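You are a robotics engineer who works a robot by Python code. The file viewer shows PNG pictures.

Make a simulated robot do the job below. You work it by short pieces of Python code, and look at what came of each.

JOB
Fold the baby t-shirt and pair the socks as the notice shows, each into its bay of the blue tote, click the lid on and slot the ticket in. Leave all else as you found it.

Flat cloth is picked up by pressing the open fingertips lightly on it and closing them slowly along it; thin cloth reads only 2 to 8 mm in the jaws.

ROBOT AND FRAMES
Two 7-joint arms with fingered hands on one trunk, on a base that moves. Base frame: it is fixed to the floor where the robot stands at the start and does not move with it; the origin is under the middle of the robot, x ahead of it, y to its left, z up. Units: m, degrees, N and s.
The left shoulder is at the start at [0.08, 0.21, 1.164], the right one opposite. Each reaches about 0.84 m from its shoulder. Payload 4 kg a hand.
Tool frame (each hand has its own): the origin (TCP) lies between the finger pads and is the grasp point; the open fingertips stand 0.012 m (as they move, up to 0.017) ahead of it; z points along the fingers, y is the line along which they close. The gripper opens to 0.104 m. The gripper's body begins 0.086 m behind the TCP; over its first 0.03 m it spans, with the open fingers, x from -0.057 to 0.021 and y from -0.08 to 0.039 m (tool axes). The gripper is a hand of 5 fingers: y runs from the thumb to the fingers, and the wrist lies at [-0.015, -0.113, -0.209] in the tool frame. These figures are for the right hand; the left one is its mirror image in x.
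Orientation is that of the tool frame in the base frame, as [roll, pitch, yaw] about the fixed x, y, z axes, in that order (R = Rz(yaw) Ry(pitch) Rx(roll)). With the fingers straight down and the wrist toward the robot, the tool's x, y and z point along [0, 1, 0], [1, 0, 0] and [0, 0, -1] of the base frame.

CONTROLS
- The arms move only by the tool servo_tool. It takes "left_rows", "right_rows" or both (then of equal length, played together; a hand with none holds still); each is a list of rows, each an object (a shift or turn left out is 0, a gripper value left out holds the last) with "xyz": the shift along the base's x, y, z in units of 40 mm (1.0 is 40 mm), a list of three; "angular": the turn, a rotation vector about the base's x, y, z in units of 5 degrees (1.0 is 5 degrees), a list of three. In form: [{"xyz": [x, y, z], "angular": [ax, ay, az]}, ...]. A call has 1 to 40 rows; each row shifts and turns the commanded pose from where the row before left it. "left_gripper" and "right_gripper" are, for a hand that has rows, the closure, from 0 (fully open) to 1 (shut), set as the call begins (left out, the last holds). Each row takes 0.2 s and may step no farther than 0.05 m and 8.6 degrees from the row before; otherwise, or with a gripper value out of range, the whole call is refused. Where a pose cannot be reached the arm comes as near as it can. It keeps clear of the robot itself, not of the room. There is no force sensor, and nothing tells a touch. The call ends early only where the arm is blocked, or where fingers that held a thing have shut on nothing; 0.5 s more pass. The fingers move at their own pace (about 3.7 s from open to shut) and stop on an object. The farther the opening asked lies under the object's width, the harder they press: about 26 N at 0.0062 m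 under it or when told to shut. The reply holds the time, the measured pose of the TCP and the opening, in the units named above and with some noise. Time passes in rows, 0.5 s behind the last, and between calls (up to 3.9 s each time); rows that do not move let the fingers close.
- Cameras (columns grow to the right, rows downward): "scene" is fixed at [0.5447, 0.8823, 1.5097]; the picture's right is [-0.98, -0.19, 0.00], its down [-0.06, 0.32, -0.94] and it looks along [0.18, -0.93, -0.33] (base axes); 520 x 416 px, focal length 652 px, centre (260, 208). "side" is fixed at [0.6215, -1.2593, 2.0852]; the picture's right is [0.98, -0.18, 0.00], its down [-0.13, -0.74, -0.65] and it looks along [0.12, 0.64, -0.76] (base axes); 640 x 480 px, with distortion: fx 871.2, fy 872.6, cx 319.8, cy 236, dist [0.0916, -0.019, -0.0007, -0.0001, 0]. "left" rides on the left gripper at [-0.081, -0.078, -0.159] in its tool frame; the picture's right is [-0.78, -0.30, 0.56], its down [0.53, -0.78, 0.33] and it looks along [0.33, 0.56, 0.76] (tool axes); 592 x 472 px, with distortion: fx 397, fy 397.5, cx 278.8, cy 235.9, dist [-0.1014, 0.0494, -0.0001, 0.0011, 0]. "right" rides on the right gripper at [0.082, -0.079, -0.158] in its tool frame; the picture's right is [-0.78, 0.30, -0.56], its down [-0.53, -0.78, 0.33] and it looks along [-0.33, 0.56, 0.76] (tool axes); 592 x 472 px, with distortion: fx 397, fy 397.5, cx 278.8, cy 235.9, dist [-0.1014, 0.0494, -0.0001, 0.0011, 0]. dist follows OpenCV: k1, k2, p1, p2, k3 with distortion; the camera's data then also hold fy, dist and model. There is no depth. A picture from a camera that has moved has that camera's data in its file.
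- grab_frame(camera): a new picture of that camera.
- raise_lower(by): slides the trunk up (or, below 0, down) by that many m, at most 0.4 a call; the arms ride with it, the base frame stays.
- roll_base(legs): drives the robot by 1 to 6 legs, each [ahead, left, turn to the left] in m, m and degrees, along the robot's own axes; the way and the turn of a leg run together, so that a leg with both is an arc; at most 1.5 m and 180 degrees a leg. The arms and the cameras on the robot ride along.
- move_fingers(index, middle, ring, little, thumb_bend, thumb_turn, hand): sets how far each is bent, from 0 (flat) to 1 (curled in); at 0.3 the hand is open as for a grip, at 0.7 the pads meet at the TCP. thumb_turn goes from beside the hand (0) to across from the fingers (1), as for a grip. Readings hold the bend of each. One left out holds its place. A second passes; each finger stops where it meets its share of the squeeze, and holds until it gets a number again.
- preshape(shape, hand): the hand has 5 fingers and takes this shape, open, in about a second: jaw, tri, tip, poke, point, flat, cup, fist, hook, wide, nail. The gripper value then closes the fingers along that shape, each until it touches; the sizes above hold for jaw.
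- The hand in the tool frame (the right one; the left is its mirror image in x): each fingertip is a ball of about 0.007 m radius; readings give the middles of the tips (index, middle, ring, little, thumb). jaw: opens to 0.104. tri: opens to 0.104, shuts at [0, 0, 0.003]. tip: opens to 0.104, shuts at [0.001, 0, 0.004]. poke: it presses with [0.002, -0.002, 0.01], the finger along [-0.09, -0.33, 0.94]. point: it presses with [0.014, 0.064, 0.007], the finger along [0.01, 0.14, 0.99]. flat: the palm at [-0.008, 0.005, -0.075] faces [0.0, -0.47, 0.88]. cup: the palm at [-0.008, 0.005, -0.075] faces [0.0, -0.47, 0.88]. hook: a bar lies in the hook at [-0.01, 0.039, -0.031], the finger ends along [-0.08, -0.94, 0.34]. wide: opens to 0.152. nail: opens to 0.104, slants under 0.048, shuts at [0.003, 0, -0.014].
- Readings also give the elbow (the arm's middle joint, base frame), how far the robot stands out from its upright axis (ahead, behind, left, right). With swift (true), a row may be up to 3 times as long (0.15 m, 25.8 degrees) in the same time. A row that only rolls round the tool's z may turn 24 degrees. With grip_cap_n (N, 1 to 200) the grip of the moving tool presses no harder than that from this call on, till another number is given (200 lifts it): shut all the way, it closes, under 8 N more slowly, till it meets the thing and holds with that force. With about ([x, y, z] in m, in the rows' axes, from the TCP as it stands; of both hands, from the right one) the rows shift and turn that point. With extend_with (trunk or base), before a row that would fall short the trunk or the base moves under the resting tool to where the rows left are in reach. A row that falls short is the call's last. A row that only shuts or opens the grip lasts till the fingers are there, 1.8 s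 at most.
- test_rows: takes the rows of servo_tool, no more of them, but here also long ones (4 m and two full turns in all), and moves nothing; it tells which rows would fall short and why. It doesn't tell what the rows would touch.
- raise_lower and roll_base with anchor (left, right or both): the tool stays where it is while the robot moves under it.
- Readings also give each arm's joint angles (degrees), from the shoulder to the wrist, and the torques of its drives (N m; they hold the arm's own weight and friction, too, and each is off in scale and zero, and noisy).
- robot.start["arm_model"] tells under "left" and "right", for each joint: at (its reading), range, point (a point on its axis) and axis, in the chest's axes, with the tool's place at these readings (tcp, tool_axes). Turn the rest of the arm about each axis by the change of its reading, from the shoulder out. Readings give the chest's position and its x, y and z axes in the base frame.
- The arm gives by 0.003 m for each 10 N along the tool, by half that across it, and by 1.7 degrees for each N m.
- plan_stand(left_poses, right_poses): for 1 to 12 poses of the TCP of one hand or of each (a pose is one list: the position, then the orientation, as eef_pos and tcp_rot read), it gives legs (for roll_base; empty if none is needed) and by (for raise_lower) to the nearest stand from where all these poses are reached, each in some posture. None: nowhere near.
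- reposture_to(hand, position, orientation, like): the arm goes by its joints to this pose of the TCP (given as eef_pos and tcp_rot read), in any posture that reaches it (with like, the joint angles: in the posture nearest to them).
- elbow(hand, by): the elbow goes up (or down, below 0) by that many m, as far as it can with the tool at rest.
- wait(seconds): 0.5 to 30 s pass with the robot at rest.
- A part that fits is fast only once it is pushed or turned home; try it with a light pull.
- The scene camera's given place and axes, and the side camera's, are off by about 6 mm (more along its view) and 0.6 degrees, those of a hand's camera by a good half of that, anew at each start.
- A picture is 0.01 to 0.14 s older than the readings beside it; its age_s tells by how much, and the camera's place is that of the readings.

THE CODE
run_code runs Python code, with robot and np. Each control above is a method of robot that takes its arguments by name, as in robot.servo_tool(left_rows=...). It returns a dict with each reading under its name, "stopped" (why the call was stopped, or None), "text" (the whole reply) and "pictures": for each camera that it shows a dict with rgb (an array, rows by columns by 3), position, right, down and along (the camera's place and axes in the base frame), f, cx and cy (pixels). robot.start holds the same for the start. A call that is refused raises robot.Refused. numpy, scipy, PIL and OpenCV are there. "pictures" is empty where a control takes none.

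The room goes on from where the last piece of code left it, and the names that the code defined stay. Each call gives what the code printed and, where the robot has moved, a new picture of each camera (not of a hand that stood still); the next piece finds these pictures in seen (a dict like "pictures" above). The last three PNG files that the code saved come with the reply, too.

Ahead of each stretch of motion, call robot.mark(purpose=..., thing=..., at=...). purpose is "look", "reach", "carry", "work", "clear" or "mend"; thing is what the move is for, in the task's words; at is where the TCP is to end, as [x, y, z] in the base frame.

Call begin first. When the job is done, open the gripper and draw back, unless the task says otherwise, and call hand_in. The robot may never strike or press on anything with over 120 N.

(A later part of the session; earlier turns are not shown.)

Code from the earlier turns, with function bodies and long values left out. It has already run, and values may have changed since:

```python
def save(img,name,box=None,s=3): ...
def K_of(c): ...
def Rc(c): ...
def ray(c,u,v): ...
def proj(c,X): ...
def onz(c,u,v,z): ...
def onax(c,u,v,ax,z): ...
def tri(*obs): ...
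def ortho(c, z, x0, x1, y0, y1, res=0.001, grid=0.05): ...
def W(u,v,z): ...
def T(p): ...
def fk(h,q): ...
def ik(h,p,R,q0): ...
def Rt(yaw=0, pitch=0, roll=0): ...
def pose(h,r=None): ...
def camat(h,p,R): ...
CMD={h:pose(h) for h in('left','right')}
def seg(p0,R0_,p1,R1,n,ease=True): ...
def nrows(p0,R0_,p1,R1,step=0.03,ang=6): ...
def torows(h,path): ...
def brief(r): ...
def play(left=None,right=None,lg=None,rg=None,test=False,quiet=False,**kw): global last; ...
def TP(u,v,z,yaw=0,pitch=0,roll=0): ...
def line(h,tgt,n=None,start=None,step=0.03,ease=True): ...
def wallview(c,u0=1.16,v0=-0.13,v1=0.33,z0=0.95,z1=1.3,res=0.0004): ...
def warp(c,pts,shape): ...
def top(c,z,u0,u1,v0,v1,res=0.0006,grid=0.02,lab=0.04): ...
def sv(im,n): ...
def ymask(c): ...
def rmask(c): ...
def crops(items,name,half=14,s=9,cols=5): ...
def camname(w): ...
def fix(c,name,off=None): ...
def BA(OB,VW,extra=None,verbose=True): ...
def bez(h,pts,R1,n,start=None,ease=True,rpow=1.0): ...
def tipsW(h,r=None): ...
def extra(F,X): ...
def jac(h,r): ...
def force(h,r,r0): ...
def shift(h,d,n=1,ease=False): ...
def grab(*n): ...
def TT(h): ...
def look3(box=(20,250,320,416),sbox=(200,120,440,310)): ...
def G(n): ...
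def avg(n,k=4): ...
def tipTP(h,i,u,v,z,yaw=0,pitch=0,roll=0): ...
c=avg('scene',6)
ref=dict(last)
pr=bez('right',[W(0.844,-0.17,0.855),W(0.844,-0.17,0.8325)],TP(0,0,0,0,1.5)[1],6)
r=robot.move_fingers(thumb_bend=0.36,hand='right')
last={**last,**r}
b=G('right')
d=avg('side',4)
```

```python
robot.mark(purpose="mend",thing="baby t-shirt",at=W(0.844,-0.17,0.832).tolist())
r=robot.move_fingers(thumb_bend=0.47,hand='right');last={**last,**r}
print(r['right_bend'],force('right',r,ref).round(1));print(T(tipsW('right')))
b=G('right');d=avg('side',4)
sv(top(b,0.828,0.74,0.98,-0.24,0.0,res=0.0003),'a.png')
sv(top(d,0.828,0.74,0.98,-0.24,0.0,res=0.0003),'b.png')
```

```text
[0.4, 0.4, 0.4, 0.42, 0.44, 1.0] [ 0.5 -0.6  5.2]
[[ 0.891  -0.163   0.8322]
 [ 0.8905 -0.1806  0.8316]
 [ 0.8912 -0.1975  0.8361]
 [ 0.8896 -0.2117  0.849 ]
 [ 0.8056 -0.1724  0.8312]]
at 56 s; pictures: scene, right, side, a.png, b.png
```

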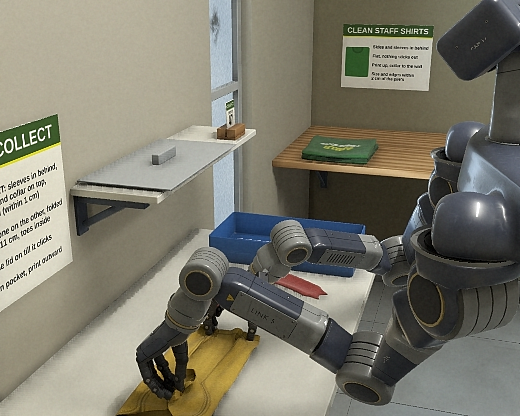

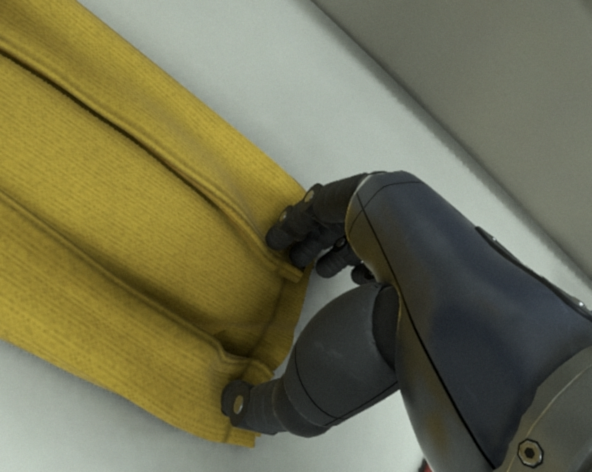

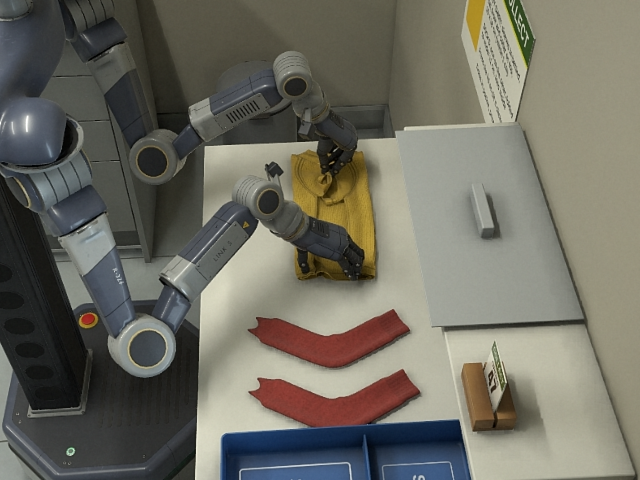

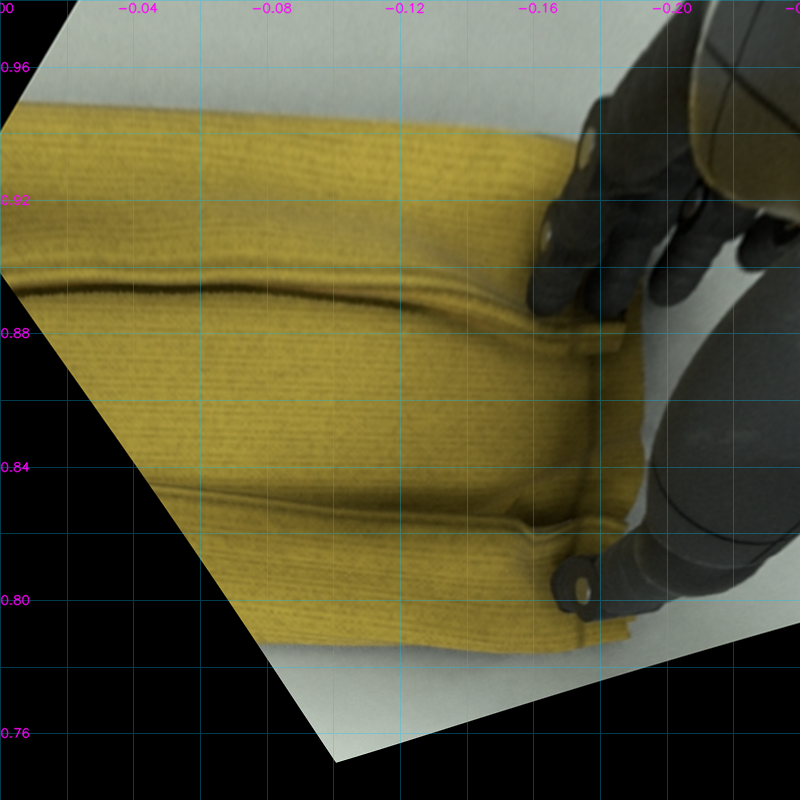

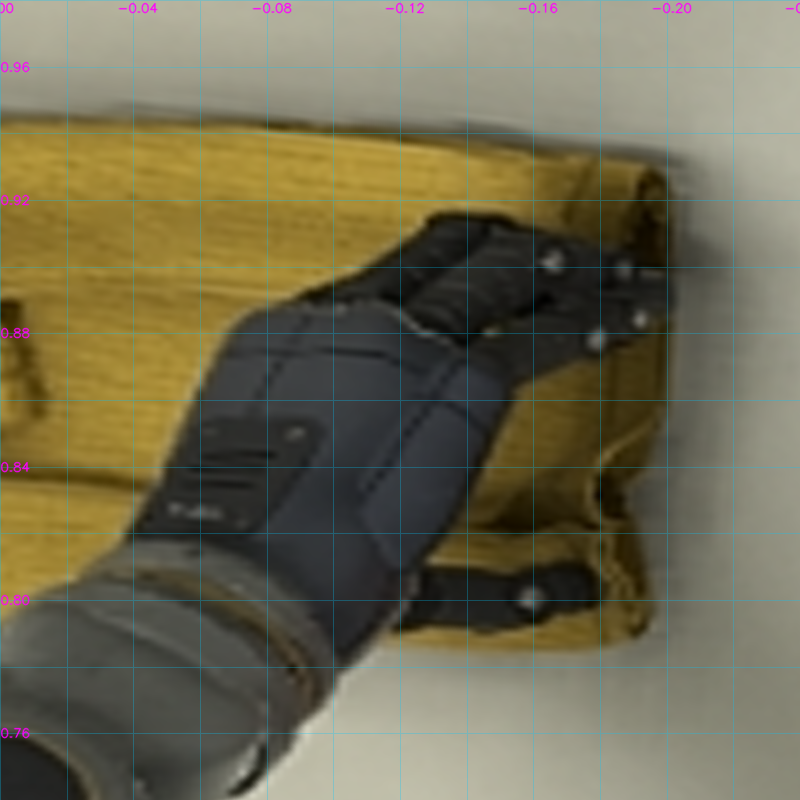

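```python
robot.mark(purpose="work",thing="baby t-shirt",at=W(0.878,0.064,0.857).tolist())
pl=line('left',TP(0.878,0.064,0.857,0,-12),n=4)
r=play(left=pl)
d=avg('side');sv(top(d,0.828,0.72,1.0,-0.24,0.18,res=0.00035),'c.png')
a=G('left');sv(top(a,0.83,0.72,1.0,-0.24,0.18,res=0.00035),'b.png')
```

```text
t=57.0 stopped=None
 left T=[0.8789 0.0649 0.8565] cmd=[0.878 0.064 0.857] gap=0.0 elbowT=[0.548 0.035 0.943] q=[-46.6, 45.2, 47.2, 85.5, -32.0, -90.1, -6.6]
 right T=[ 0.845  -0.1694  0.835 ] cmd=[ 0.844  -0.17    0.8325] gap=0.0713 elbowT=[ 0.534 -0.394  0.941] q=[49.7, 42.5, -81.4, 105.4, 18.0, -78.8, 43.4]
at 58 s; pictures: scene, left, side, c.png, b.png
```

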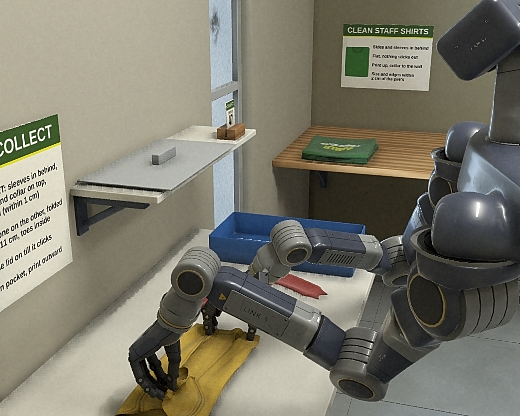

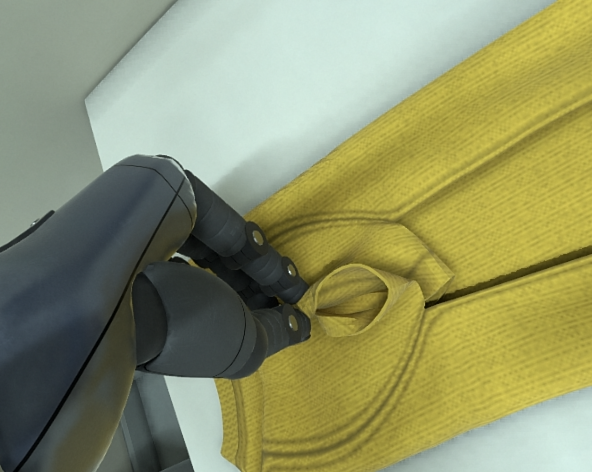

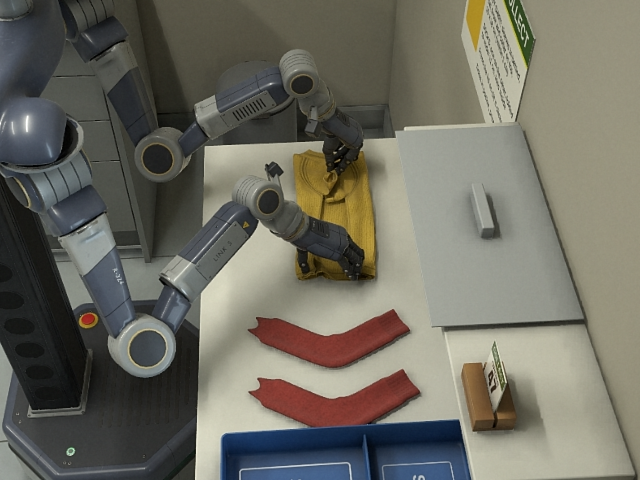

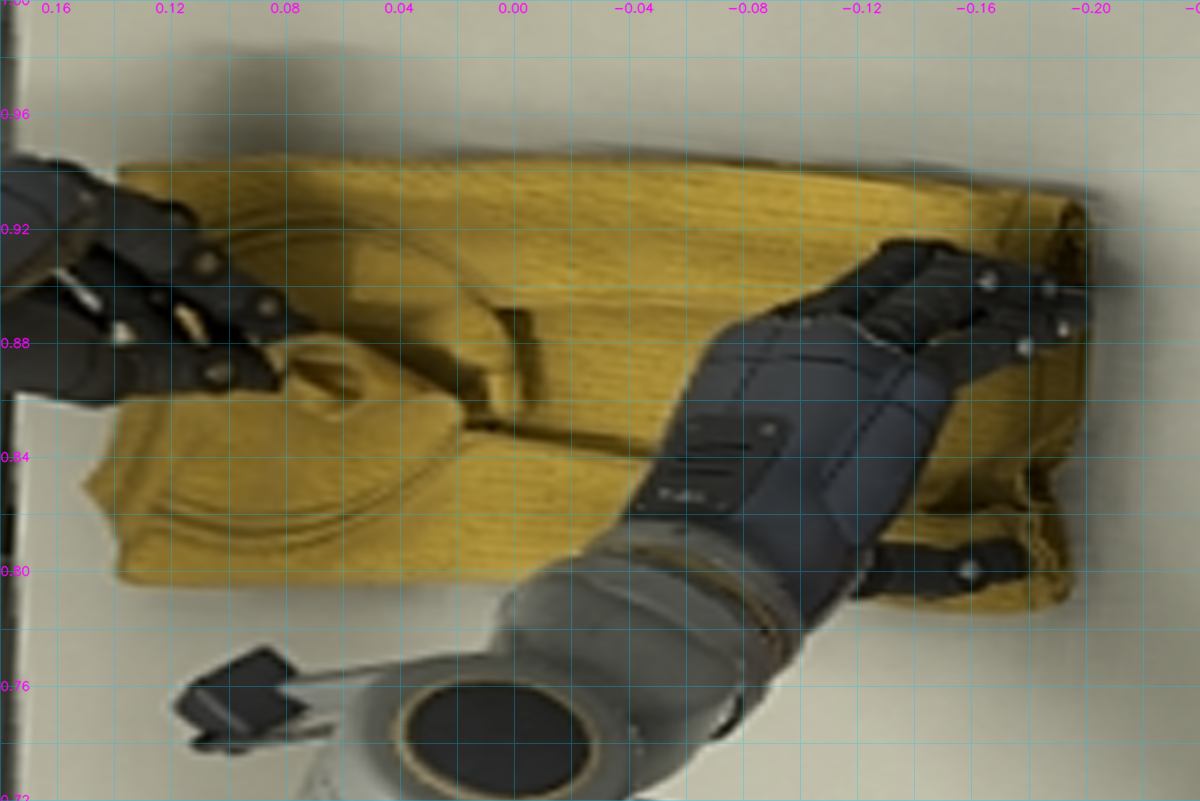

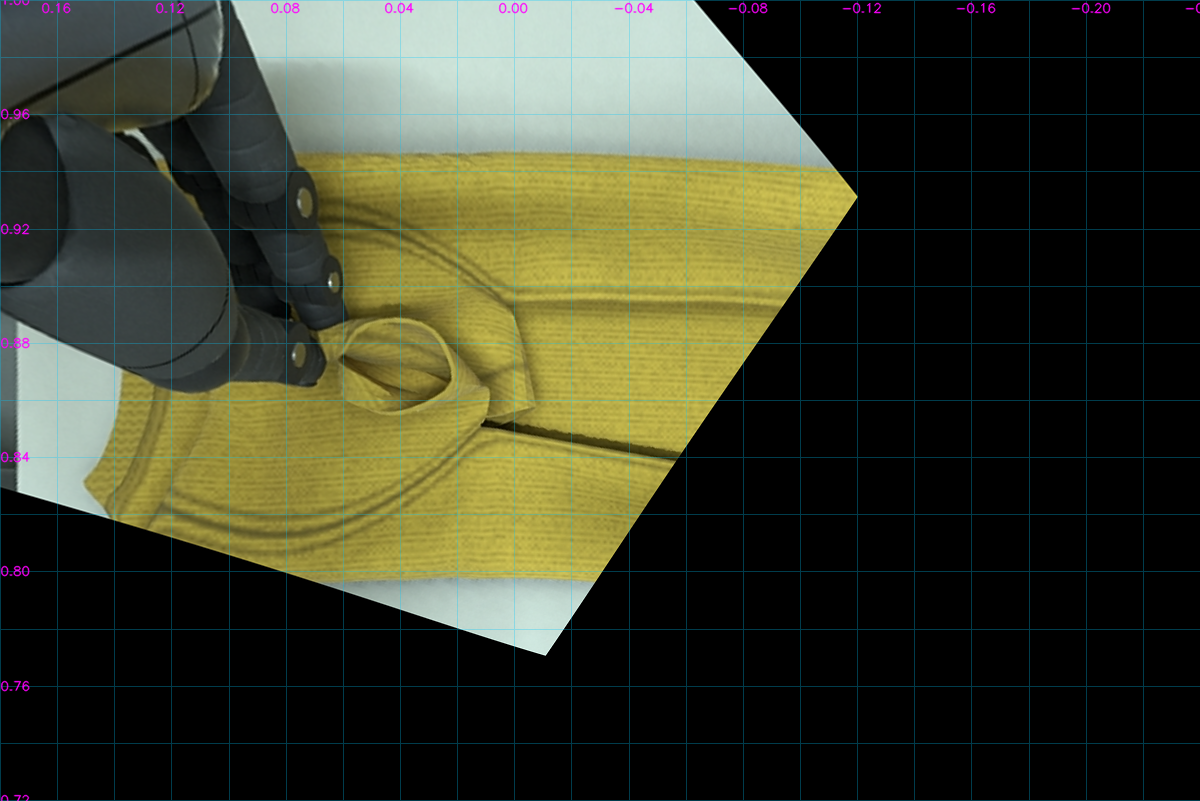

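```python
robot.mark(purpose="work",thing="baby t-shirt",at=W(0.893,0.060,0.86).tolist())
pl=line('left',TP(0.893,0.060,0.860,0,0),n=4,ease=False)
r=play(left=pl,lg=0.68)
look3((60,300,260,416),(280,140,400,230))
```

```text
t=59.1 stopped=None
 left T=[0.8936 0.0604 0.86  ] cmd=[0.893 0.06  0.86 ] gap=0.0338 elbowT=[0.519 0.047 0.921] q=[-50.9, 38.5, 47.1, 91.6, -28.4, -79.4, -3.7]
 right T=[ 0.845  -0.1694  0.835 ] cmd=[ 0.844  -0.17    0.8325] gap=0.071 elbowT=[ 0.534 -0.394  0.941] q=[49.7, 42.5, -81.4, 105.3, 18.0, -78.8, 43.4]
at 59 s; pictures: scene, left, side, a.png, b.png
```

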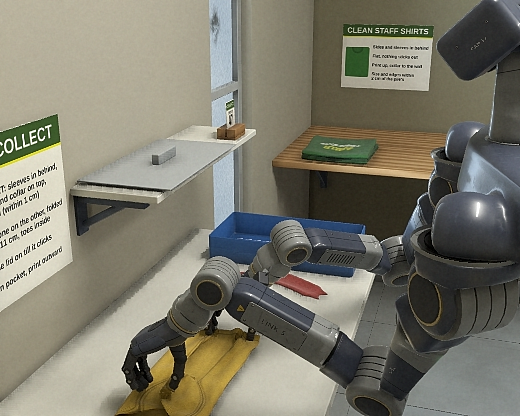

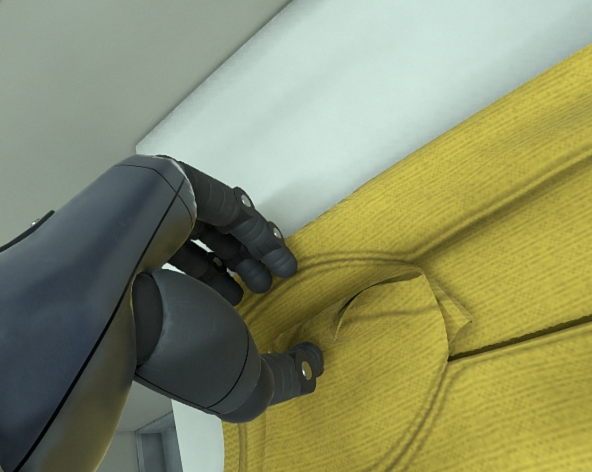

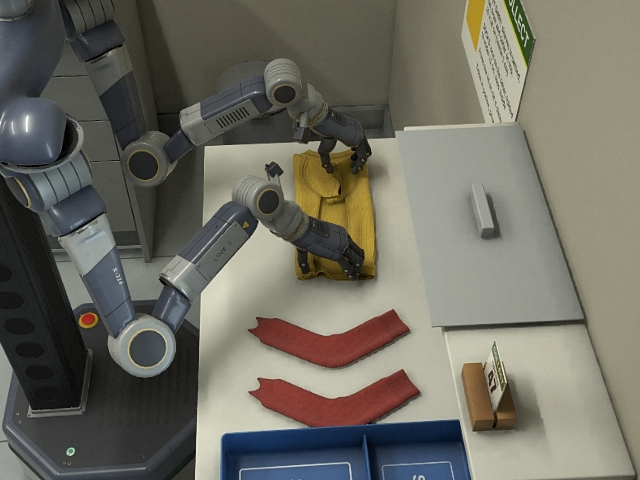

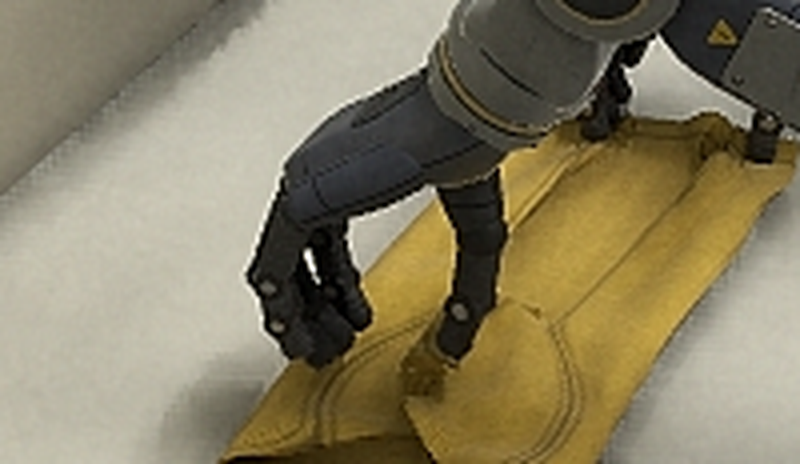

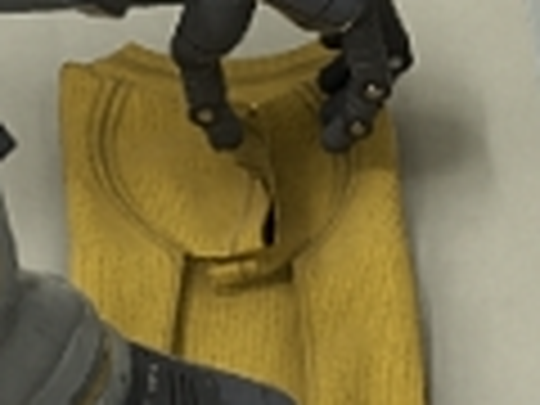

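```python
b=G('left');c=avg('scene',6);d=avg('side',6)
save(b['rgb'],'a.png',(210,230,500,472),4)
save(c['rgb'],'b.png',(110,355,230,416),10)
sv(top(d,0.836,0.77,0.97,-0.05,0.18,res=0.00025),'c.png')
```

```text
at 59 s; pictures: a.png, b.png, c.png
```

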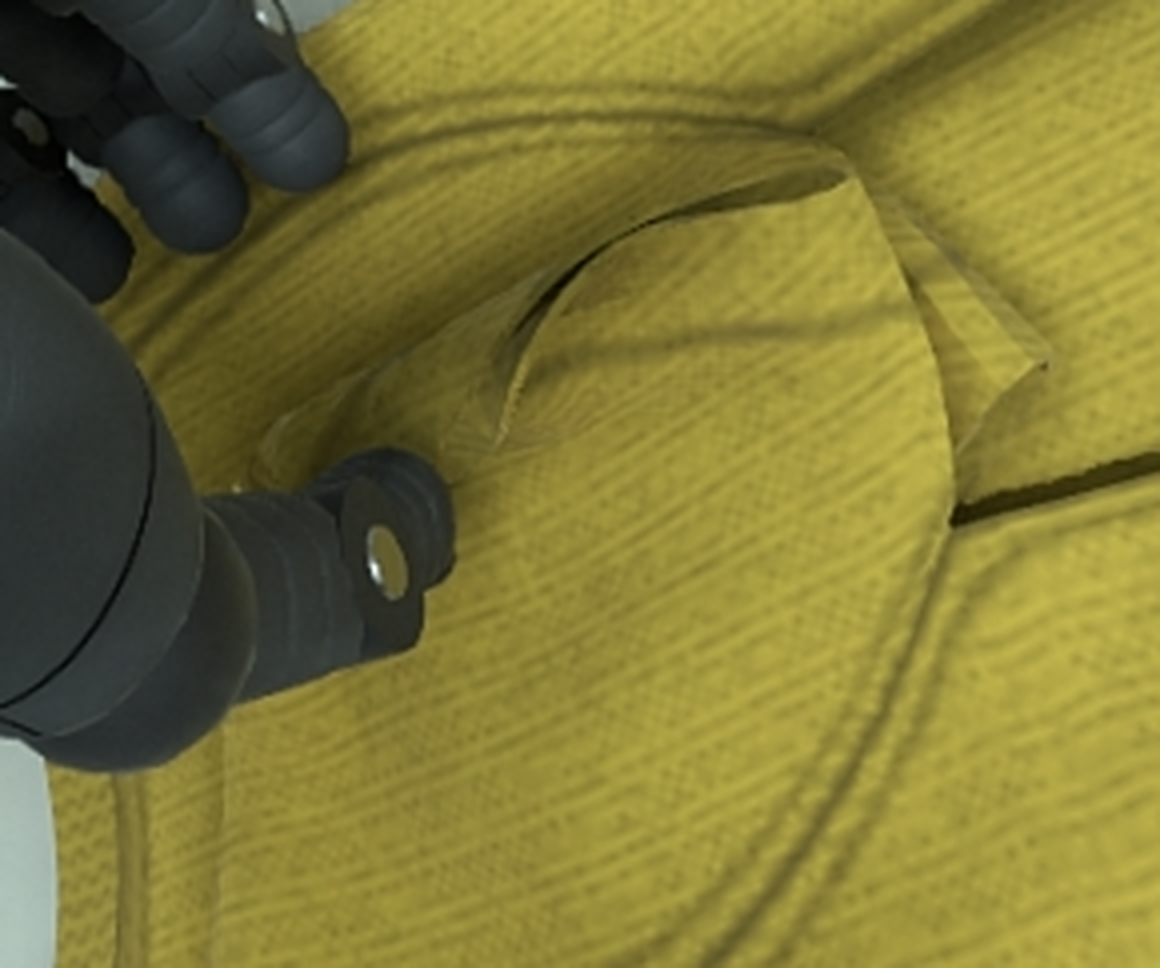

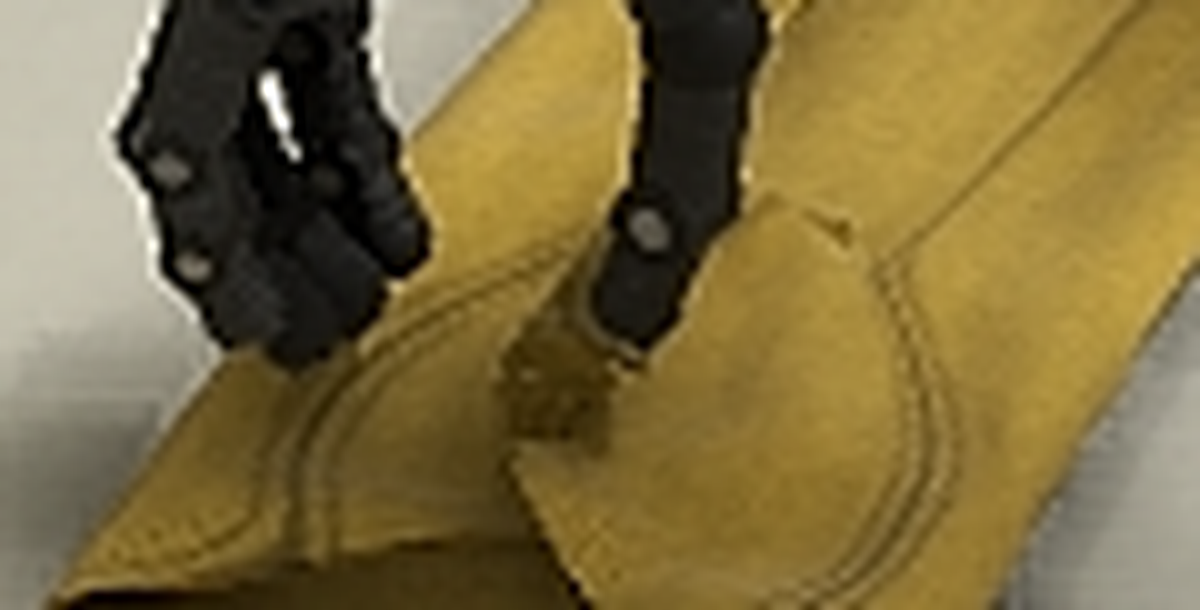

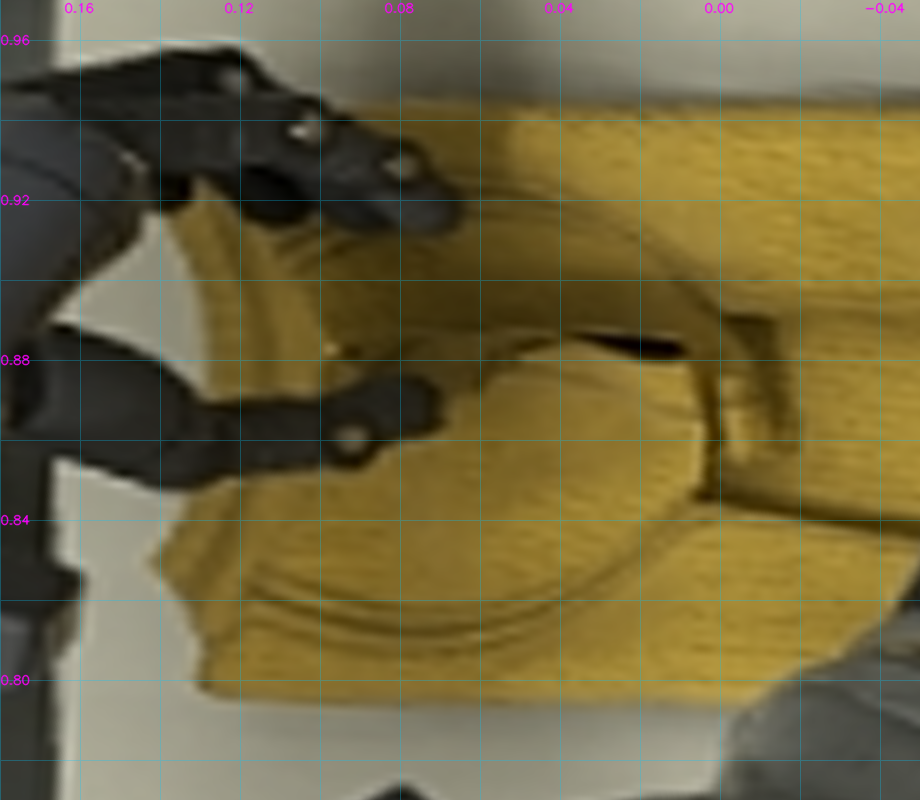

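```python
def sp(u,v,z,cam=None): return proj(cam or d,W(u,v,z))[0]
for nm,obs in dict(cuff=[(b,423.7,274.5),(d,*sp(0.882,0.009,0.836)),(c,187.5,374.8)],
  pit=[(b,447.7,361),(d,*sp(0.846,0.005,0.836))],
  ear=[(b,335,341),(c,173.5,391)],
  ear2=[(c,161,400),(d,*sp(0.883,0.099,0.836))],
  fcuff=[(b,471.5,321),(c,194.5,378.5)]).items():
    X_,e=tri(*obs);print(nm,T(X_),e)
print(T(tipsW('left')))
```

```text
cuff [0.8769 0.     0.8409] [0.0044, 0.0054, 0.0093]
pit [0.8465 0.0094 0.8314] [0.0001, 0.0001]
ear [0.8743 0.051  0.8367] [0.0014, 0.0014]
ear2 [0.8802 0.09   0.8437] [0.0021, 0.0021]
fcuff [ 0.8576 -0.0071  0.8275] [0.0, 0.0]
[[0.9179 0.0549 0.8554]
 [0.9177 0.0717 0.8558]
 [0.9175 0.0878 0.8596]
 [0.9198 0.1032 0.8732]
 [0.8696 0.0611 0.8571]]
at 59 s; pictures: none, as the robot has not moved
```

```python
robot.mark(purpose="work",thing="baby t-shirt",at=W(0.94,0.07,0.853).tolist())
a=tipTP('left',4,0.853,0.068,0.8445,0,8);e=tipTP('left',4,0.915,0.066,0.8445,0,8)
pl=bez('left',[CMD['left'][0]+W(-0.018,0.006,0.003),a[0]],a[1],4)
pl+=line('left',e,n=8,start=a,ease=False)
r=play(left=pl)
b=G('left');c=avg('scene',4);d=avg('side',4)
save(c['rgb'],'b.png',(100,345,240,416),8)
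sv(top(d,0.830,0.72,1.0,-0.24,0.18,res=0.00035),'c.png')
```

```text
t=61.9 stopped=None
 left T=[0.9395 0.066  0.8509] cmd=[0.9384 0.0653 0.8507] gap=0.0338 elbowT=[0.523 0.052 0.92 ] q=[-48.4, 38.1, 47.7, 85.9, -26.4, -66.2, -4.0]
 right T=[ 0.8452 -0.1693  0.835 ] cmd=[ 0.844  -0.17    0.8325] gap=0.0713 elbowT=[ 0.534 -0.394  0.941] q=[49.7, 42.5, -81.4, 105.4, 18.0, -78.8, 43.4]
at 62 s; pictures: scene, left, side, b.png, c.png
```

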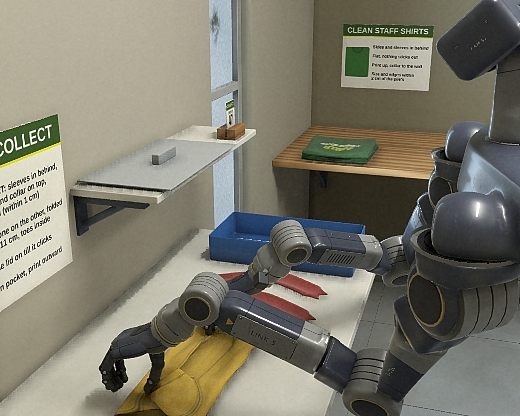

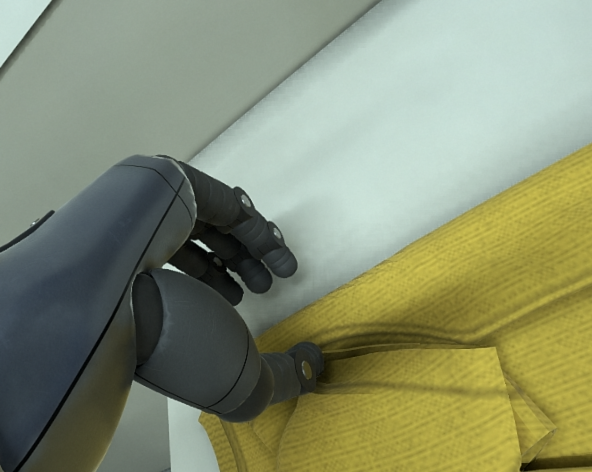

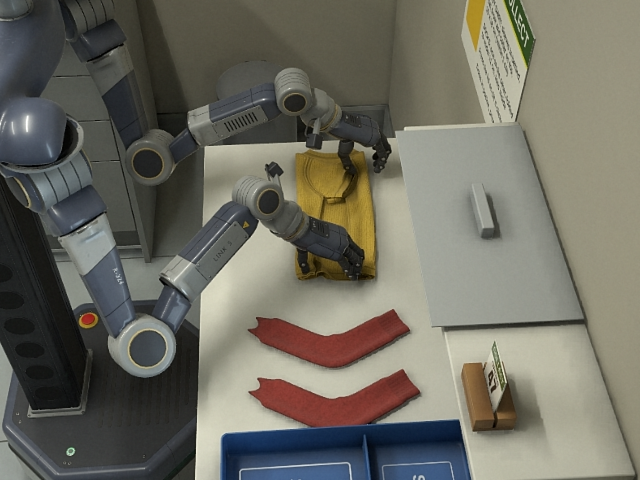

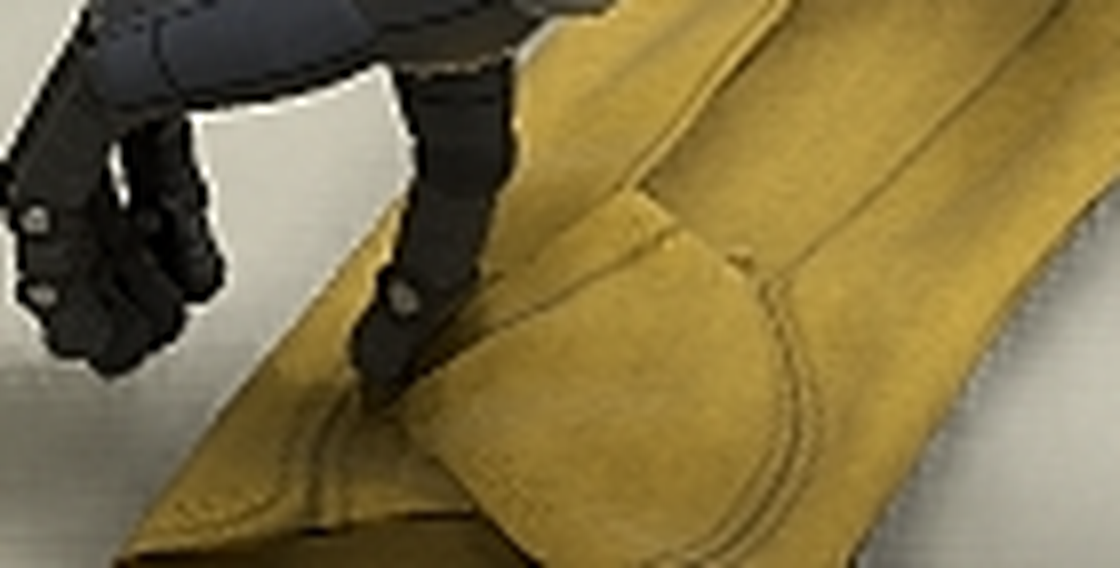

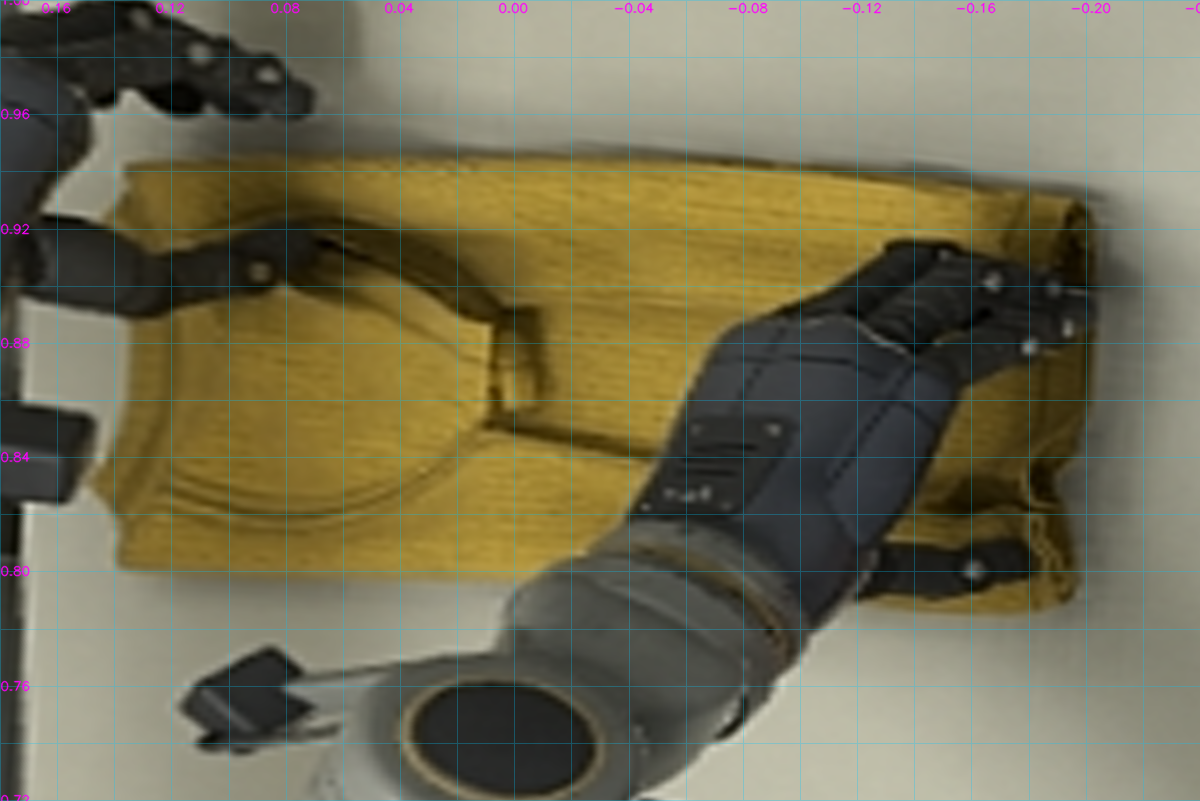

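```python
gl=TP(0.906,-0.172,0.868,-90);gr=TP(0.802,-0.170,0.868,90)
pl=line('left',TP(0.94,0.064,0.868,0,6),n=2,ease=False)
pl+=bez('left',[W(0.94,0.04,0.905),W(0.91,-0.12,0.90),gl[0]],gl[1],18,start=pl[-1])
pr=line('right',TP(0.844,-0.17,0.856,0,1),n=3,ease=False)
pr+=bez('right',[W(0.83,-0.175,0.875),W(0.802,-0.175,0.878),gr[0]],gr[1],17,start=pr[-1])
t=play(left=pl,right=pr,test=True)
if 'every row is in reach' in t['text']:
    robot.mark(purpose="reach",thing="baby t-shirt",at=gl[0].tolist())
    r=play(left=pl[:3],right=pr[:3],quiet=True)
    r=play(left=pl[3:],right=pr[3:],lg=0.67,rg=0.67)
    d=avg('side',4);sv(top(d,0.828,0.72,1.0,-0.24,0.18,res=0.00035),'c.png')
    sv(top(G('left'),0.828,0.72,1.0,-0.26,0.0,res=0.00035),'a.png');sv(top(G('right'),0.828,0.72,1.0,-0.26,0.18,res=0.00035),'b.png')
```

```text
every row is in reach
left fingertips at the last pose, as now bent (base frame): [[0.874, -0.293, 0.864], [0.891, -0.295, 0.864], [0.908, -0.297, 0.868], [0.923, -0.301, 0.881], [0.886, -0.245, 0.865]]
right fingertips at the last pose, as now bent (base frame): [[0.779, -0.211, 0.864], [0.796, -0.212, 0.864], [0.813, -0.214, 0.868], [0.827, -0.216, 0.882], [0.779, -0.297, 0.865]]
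t=66.9 stopped=None
 left T=[ 0.9073 -0.1718  0.8675] cmd=[ 0.906 -0.172  0.868] gap=0.0338 elbowT=[0.635 0.028 1.034] q=[-35.2, 67.7, 32.4, 32.0, 5.1, -83.2, -72.0]
 right T=[ 0.8034 -0.1703  0.8681] cmd=[ 0.802 -0.17   0.868] gap=0.0343 elbowT=[ 0.568 -0.44   1.011] q=[50.9, 60.4, -75.3, 86.8, 91.1, -82.2, -60.4]
at 67 s; pictures: scene, right, left, side, c.png, a.png, b.png
```

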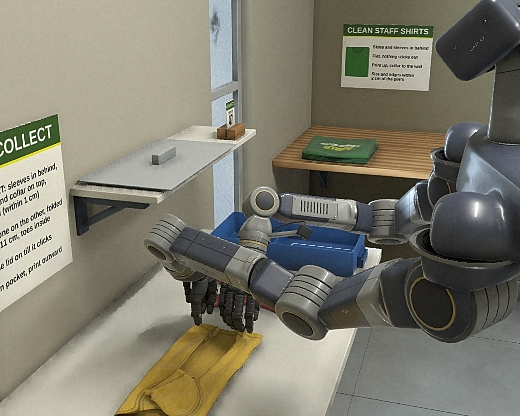

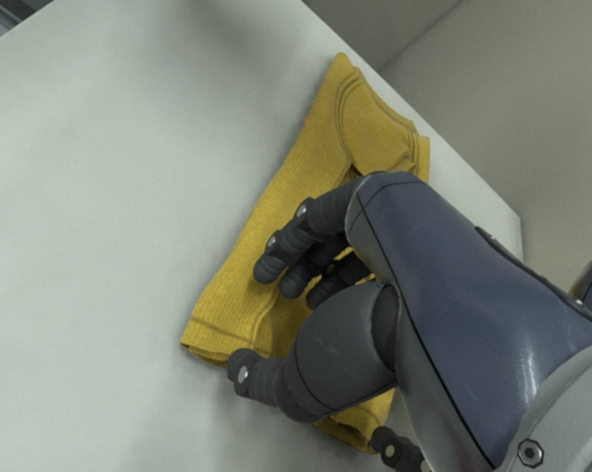

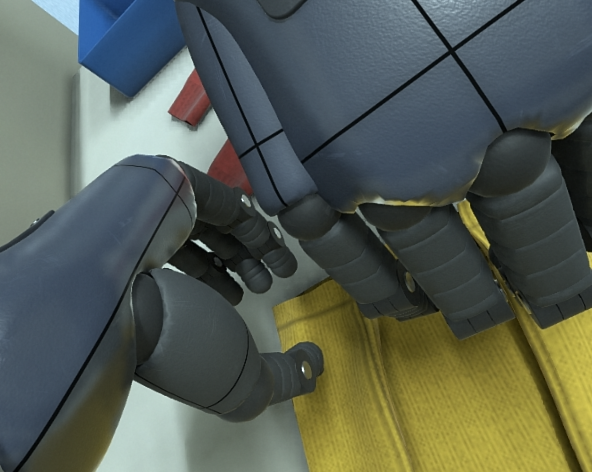

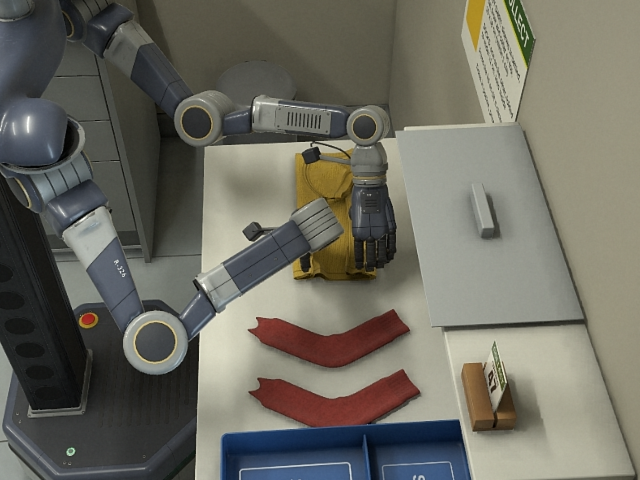

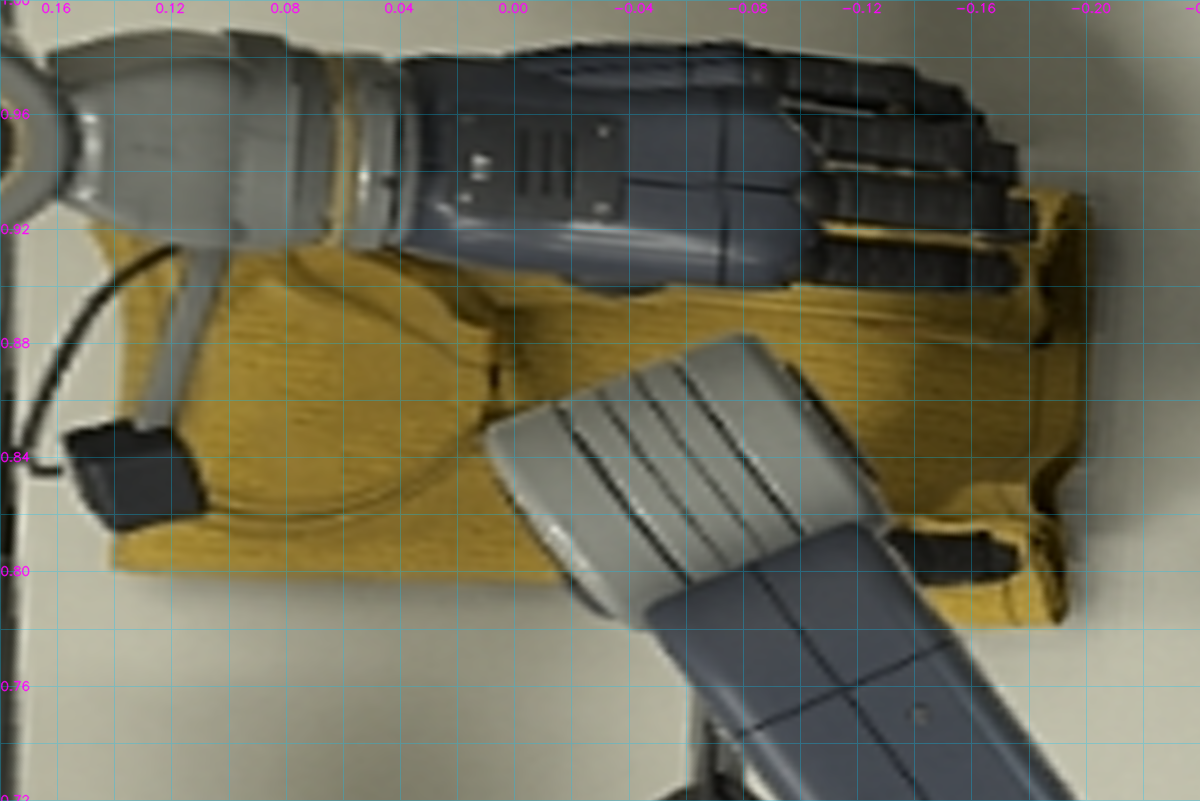

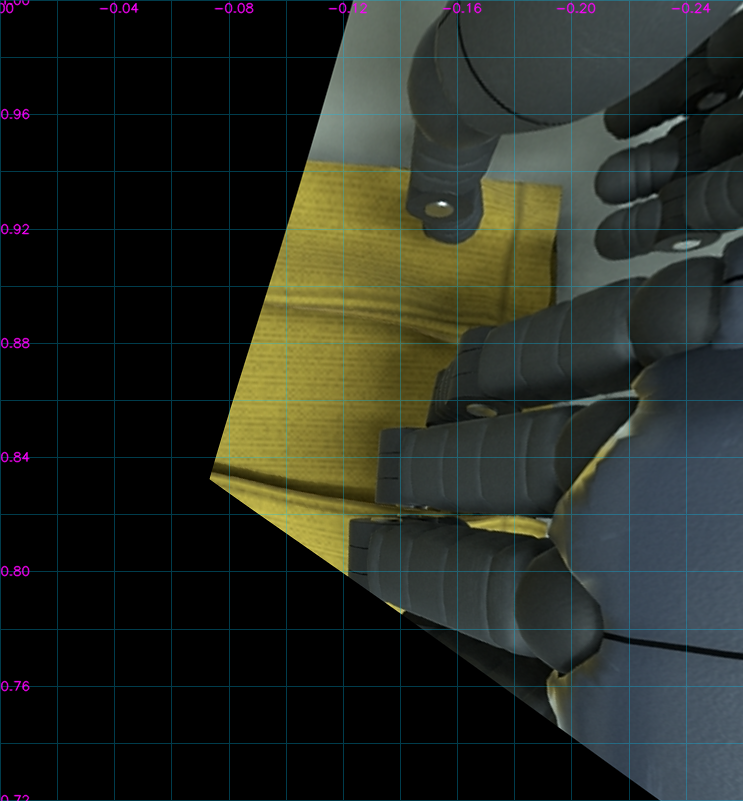

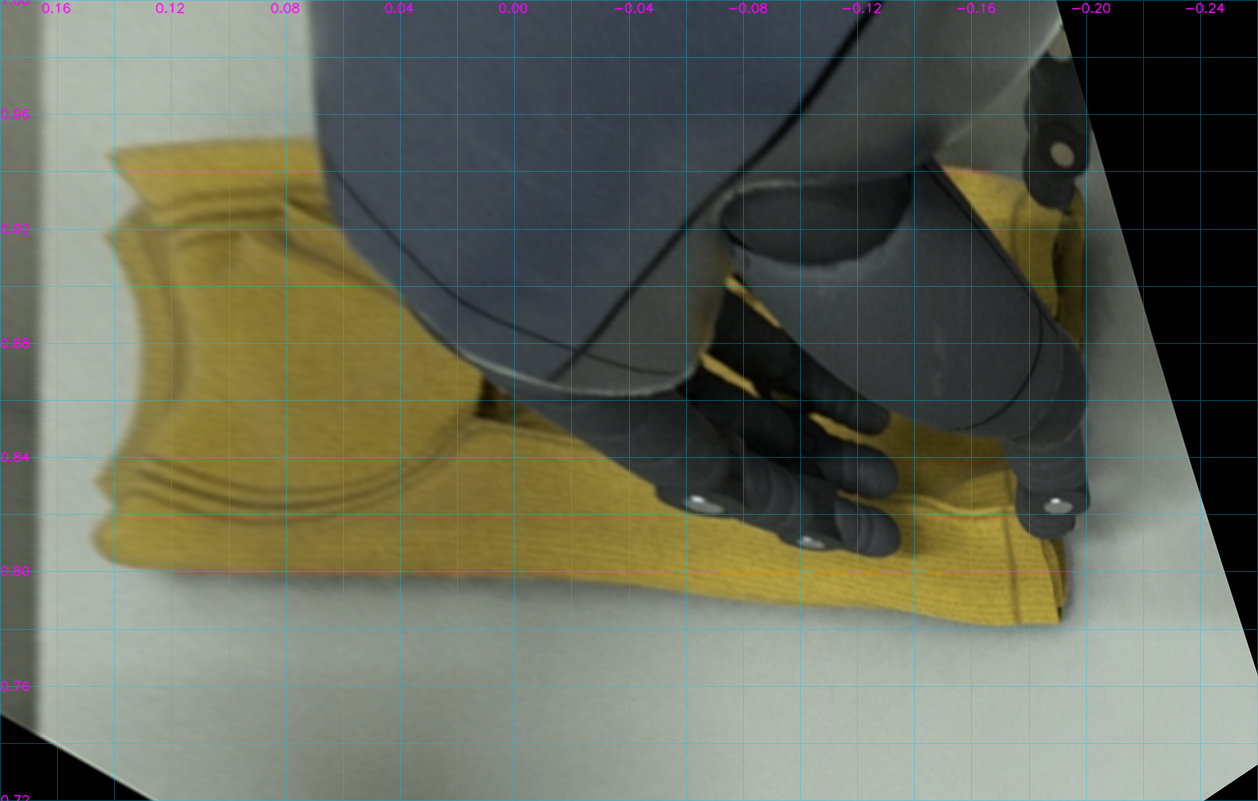

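```python
robot.mark(purpose="reach",thing="baby t-shirt",at=W(0.906,-0.168,0.831).tolist())
ref=dict(last)
r=play(left=line('left',TP(0.906,-0.172,0.831,-90),n=5),right=line('right',TP(0.800,-0.170,0.831,90),n=5))
for h in('left','right'):print(h,force(h,r,ref).round(1))
pl=shift('left',(0,0.008,0),3);pr=shift('right',(0,0.008,0),3)
r=play(left=pl+[pl[-1]]*4,right=pr+[pr[-1]]*4,lg=1,rg=1)
d=avg('side',4);sv(top(d,0.828,0.72,1.0,-0.24,0.18,res=0.00035),'c.png')
print(r['left_fingertips'],r['right_fingertips'])
```

```text
t=68.3 stopped=None
 left T=[ 0.9072 -0.1718  0.8343] cmd=[ 0.906 -0.172  0.831] gap=0.0346 elbowT=[0.634 0.034 1.027] q=[-34.2, 66.0, 32.5, 27.8, 5.9, -78.1, -74.2]
 right T=[ 0.8012 -0.1689  0.8339] cmd=[ 0.8   -0.17   0.831] gap=0.034 elbowT=[ 0.558 -0.435  0.997] q=[51.8, 56.8, -78.5, 84.7, 88.8, -79.0, -64.1]
left [-0.9  0.6  5.8]
right [-0.4 -1.8  8.5]
t=70.2 stopped=None
 left T=[ 0.9075 -0.1641  0.8354] cmd=[ 0.906 -0.164  0.831] gap=0.0 elbowT=[0.633 0.036 1.024] q=[-33.9, 65.3, 32.5, 29.6, 6.2, -79.4, -74.6]
 right T=[ 0.8012 -0.1608  0.8347] cmd=[ 0.8   -0.162  0.831] gap=0.0 elbowT=[ 0.563 -0.432  0.998] q=[50.5, 56.9, -78.4, 84.9, 88.2, -78.6, -62.6]
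[[-0.0065, 0.0031, 0.0036], [0.0108, 0.0027, 0.0034], [0.0281, -0.0002, 0.0016], [0.0438, 0.0013, -0.0119], [0.0004, -0.0138, 0.004]] [[0.0068, 0.0037, 0.0055], [-0.012, 0.0055, 0.004], [-0.0281, -0.0003, -0.0001], [-0.0424, 0.0004, -0.0116], [0.0, -0.0099, 0.0036]]
at 70 s; pictures: scene, right, left, side, c.png
```

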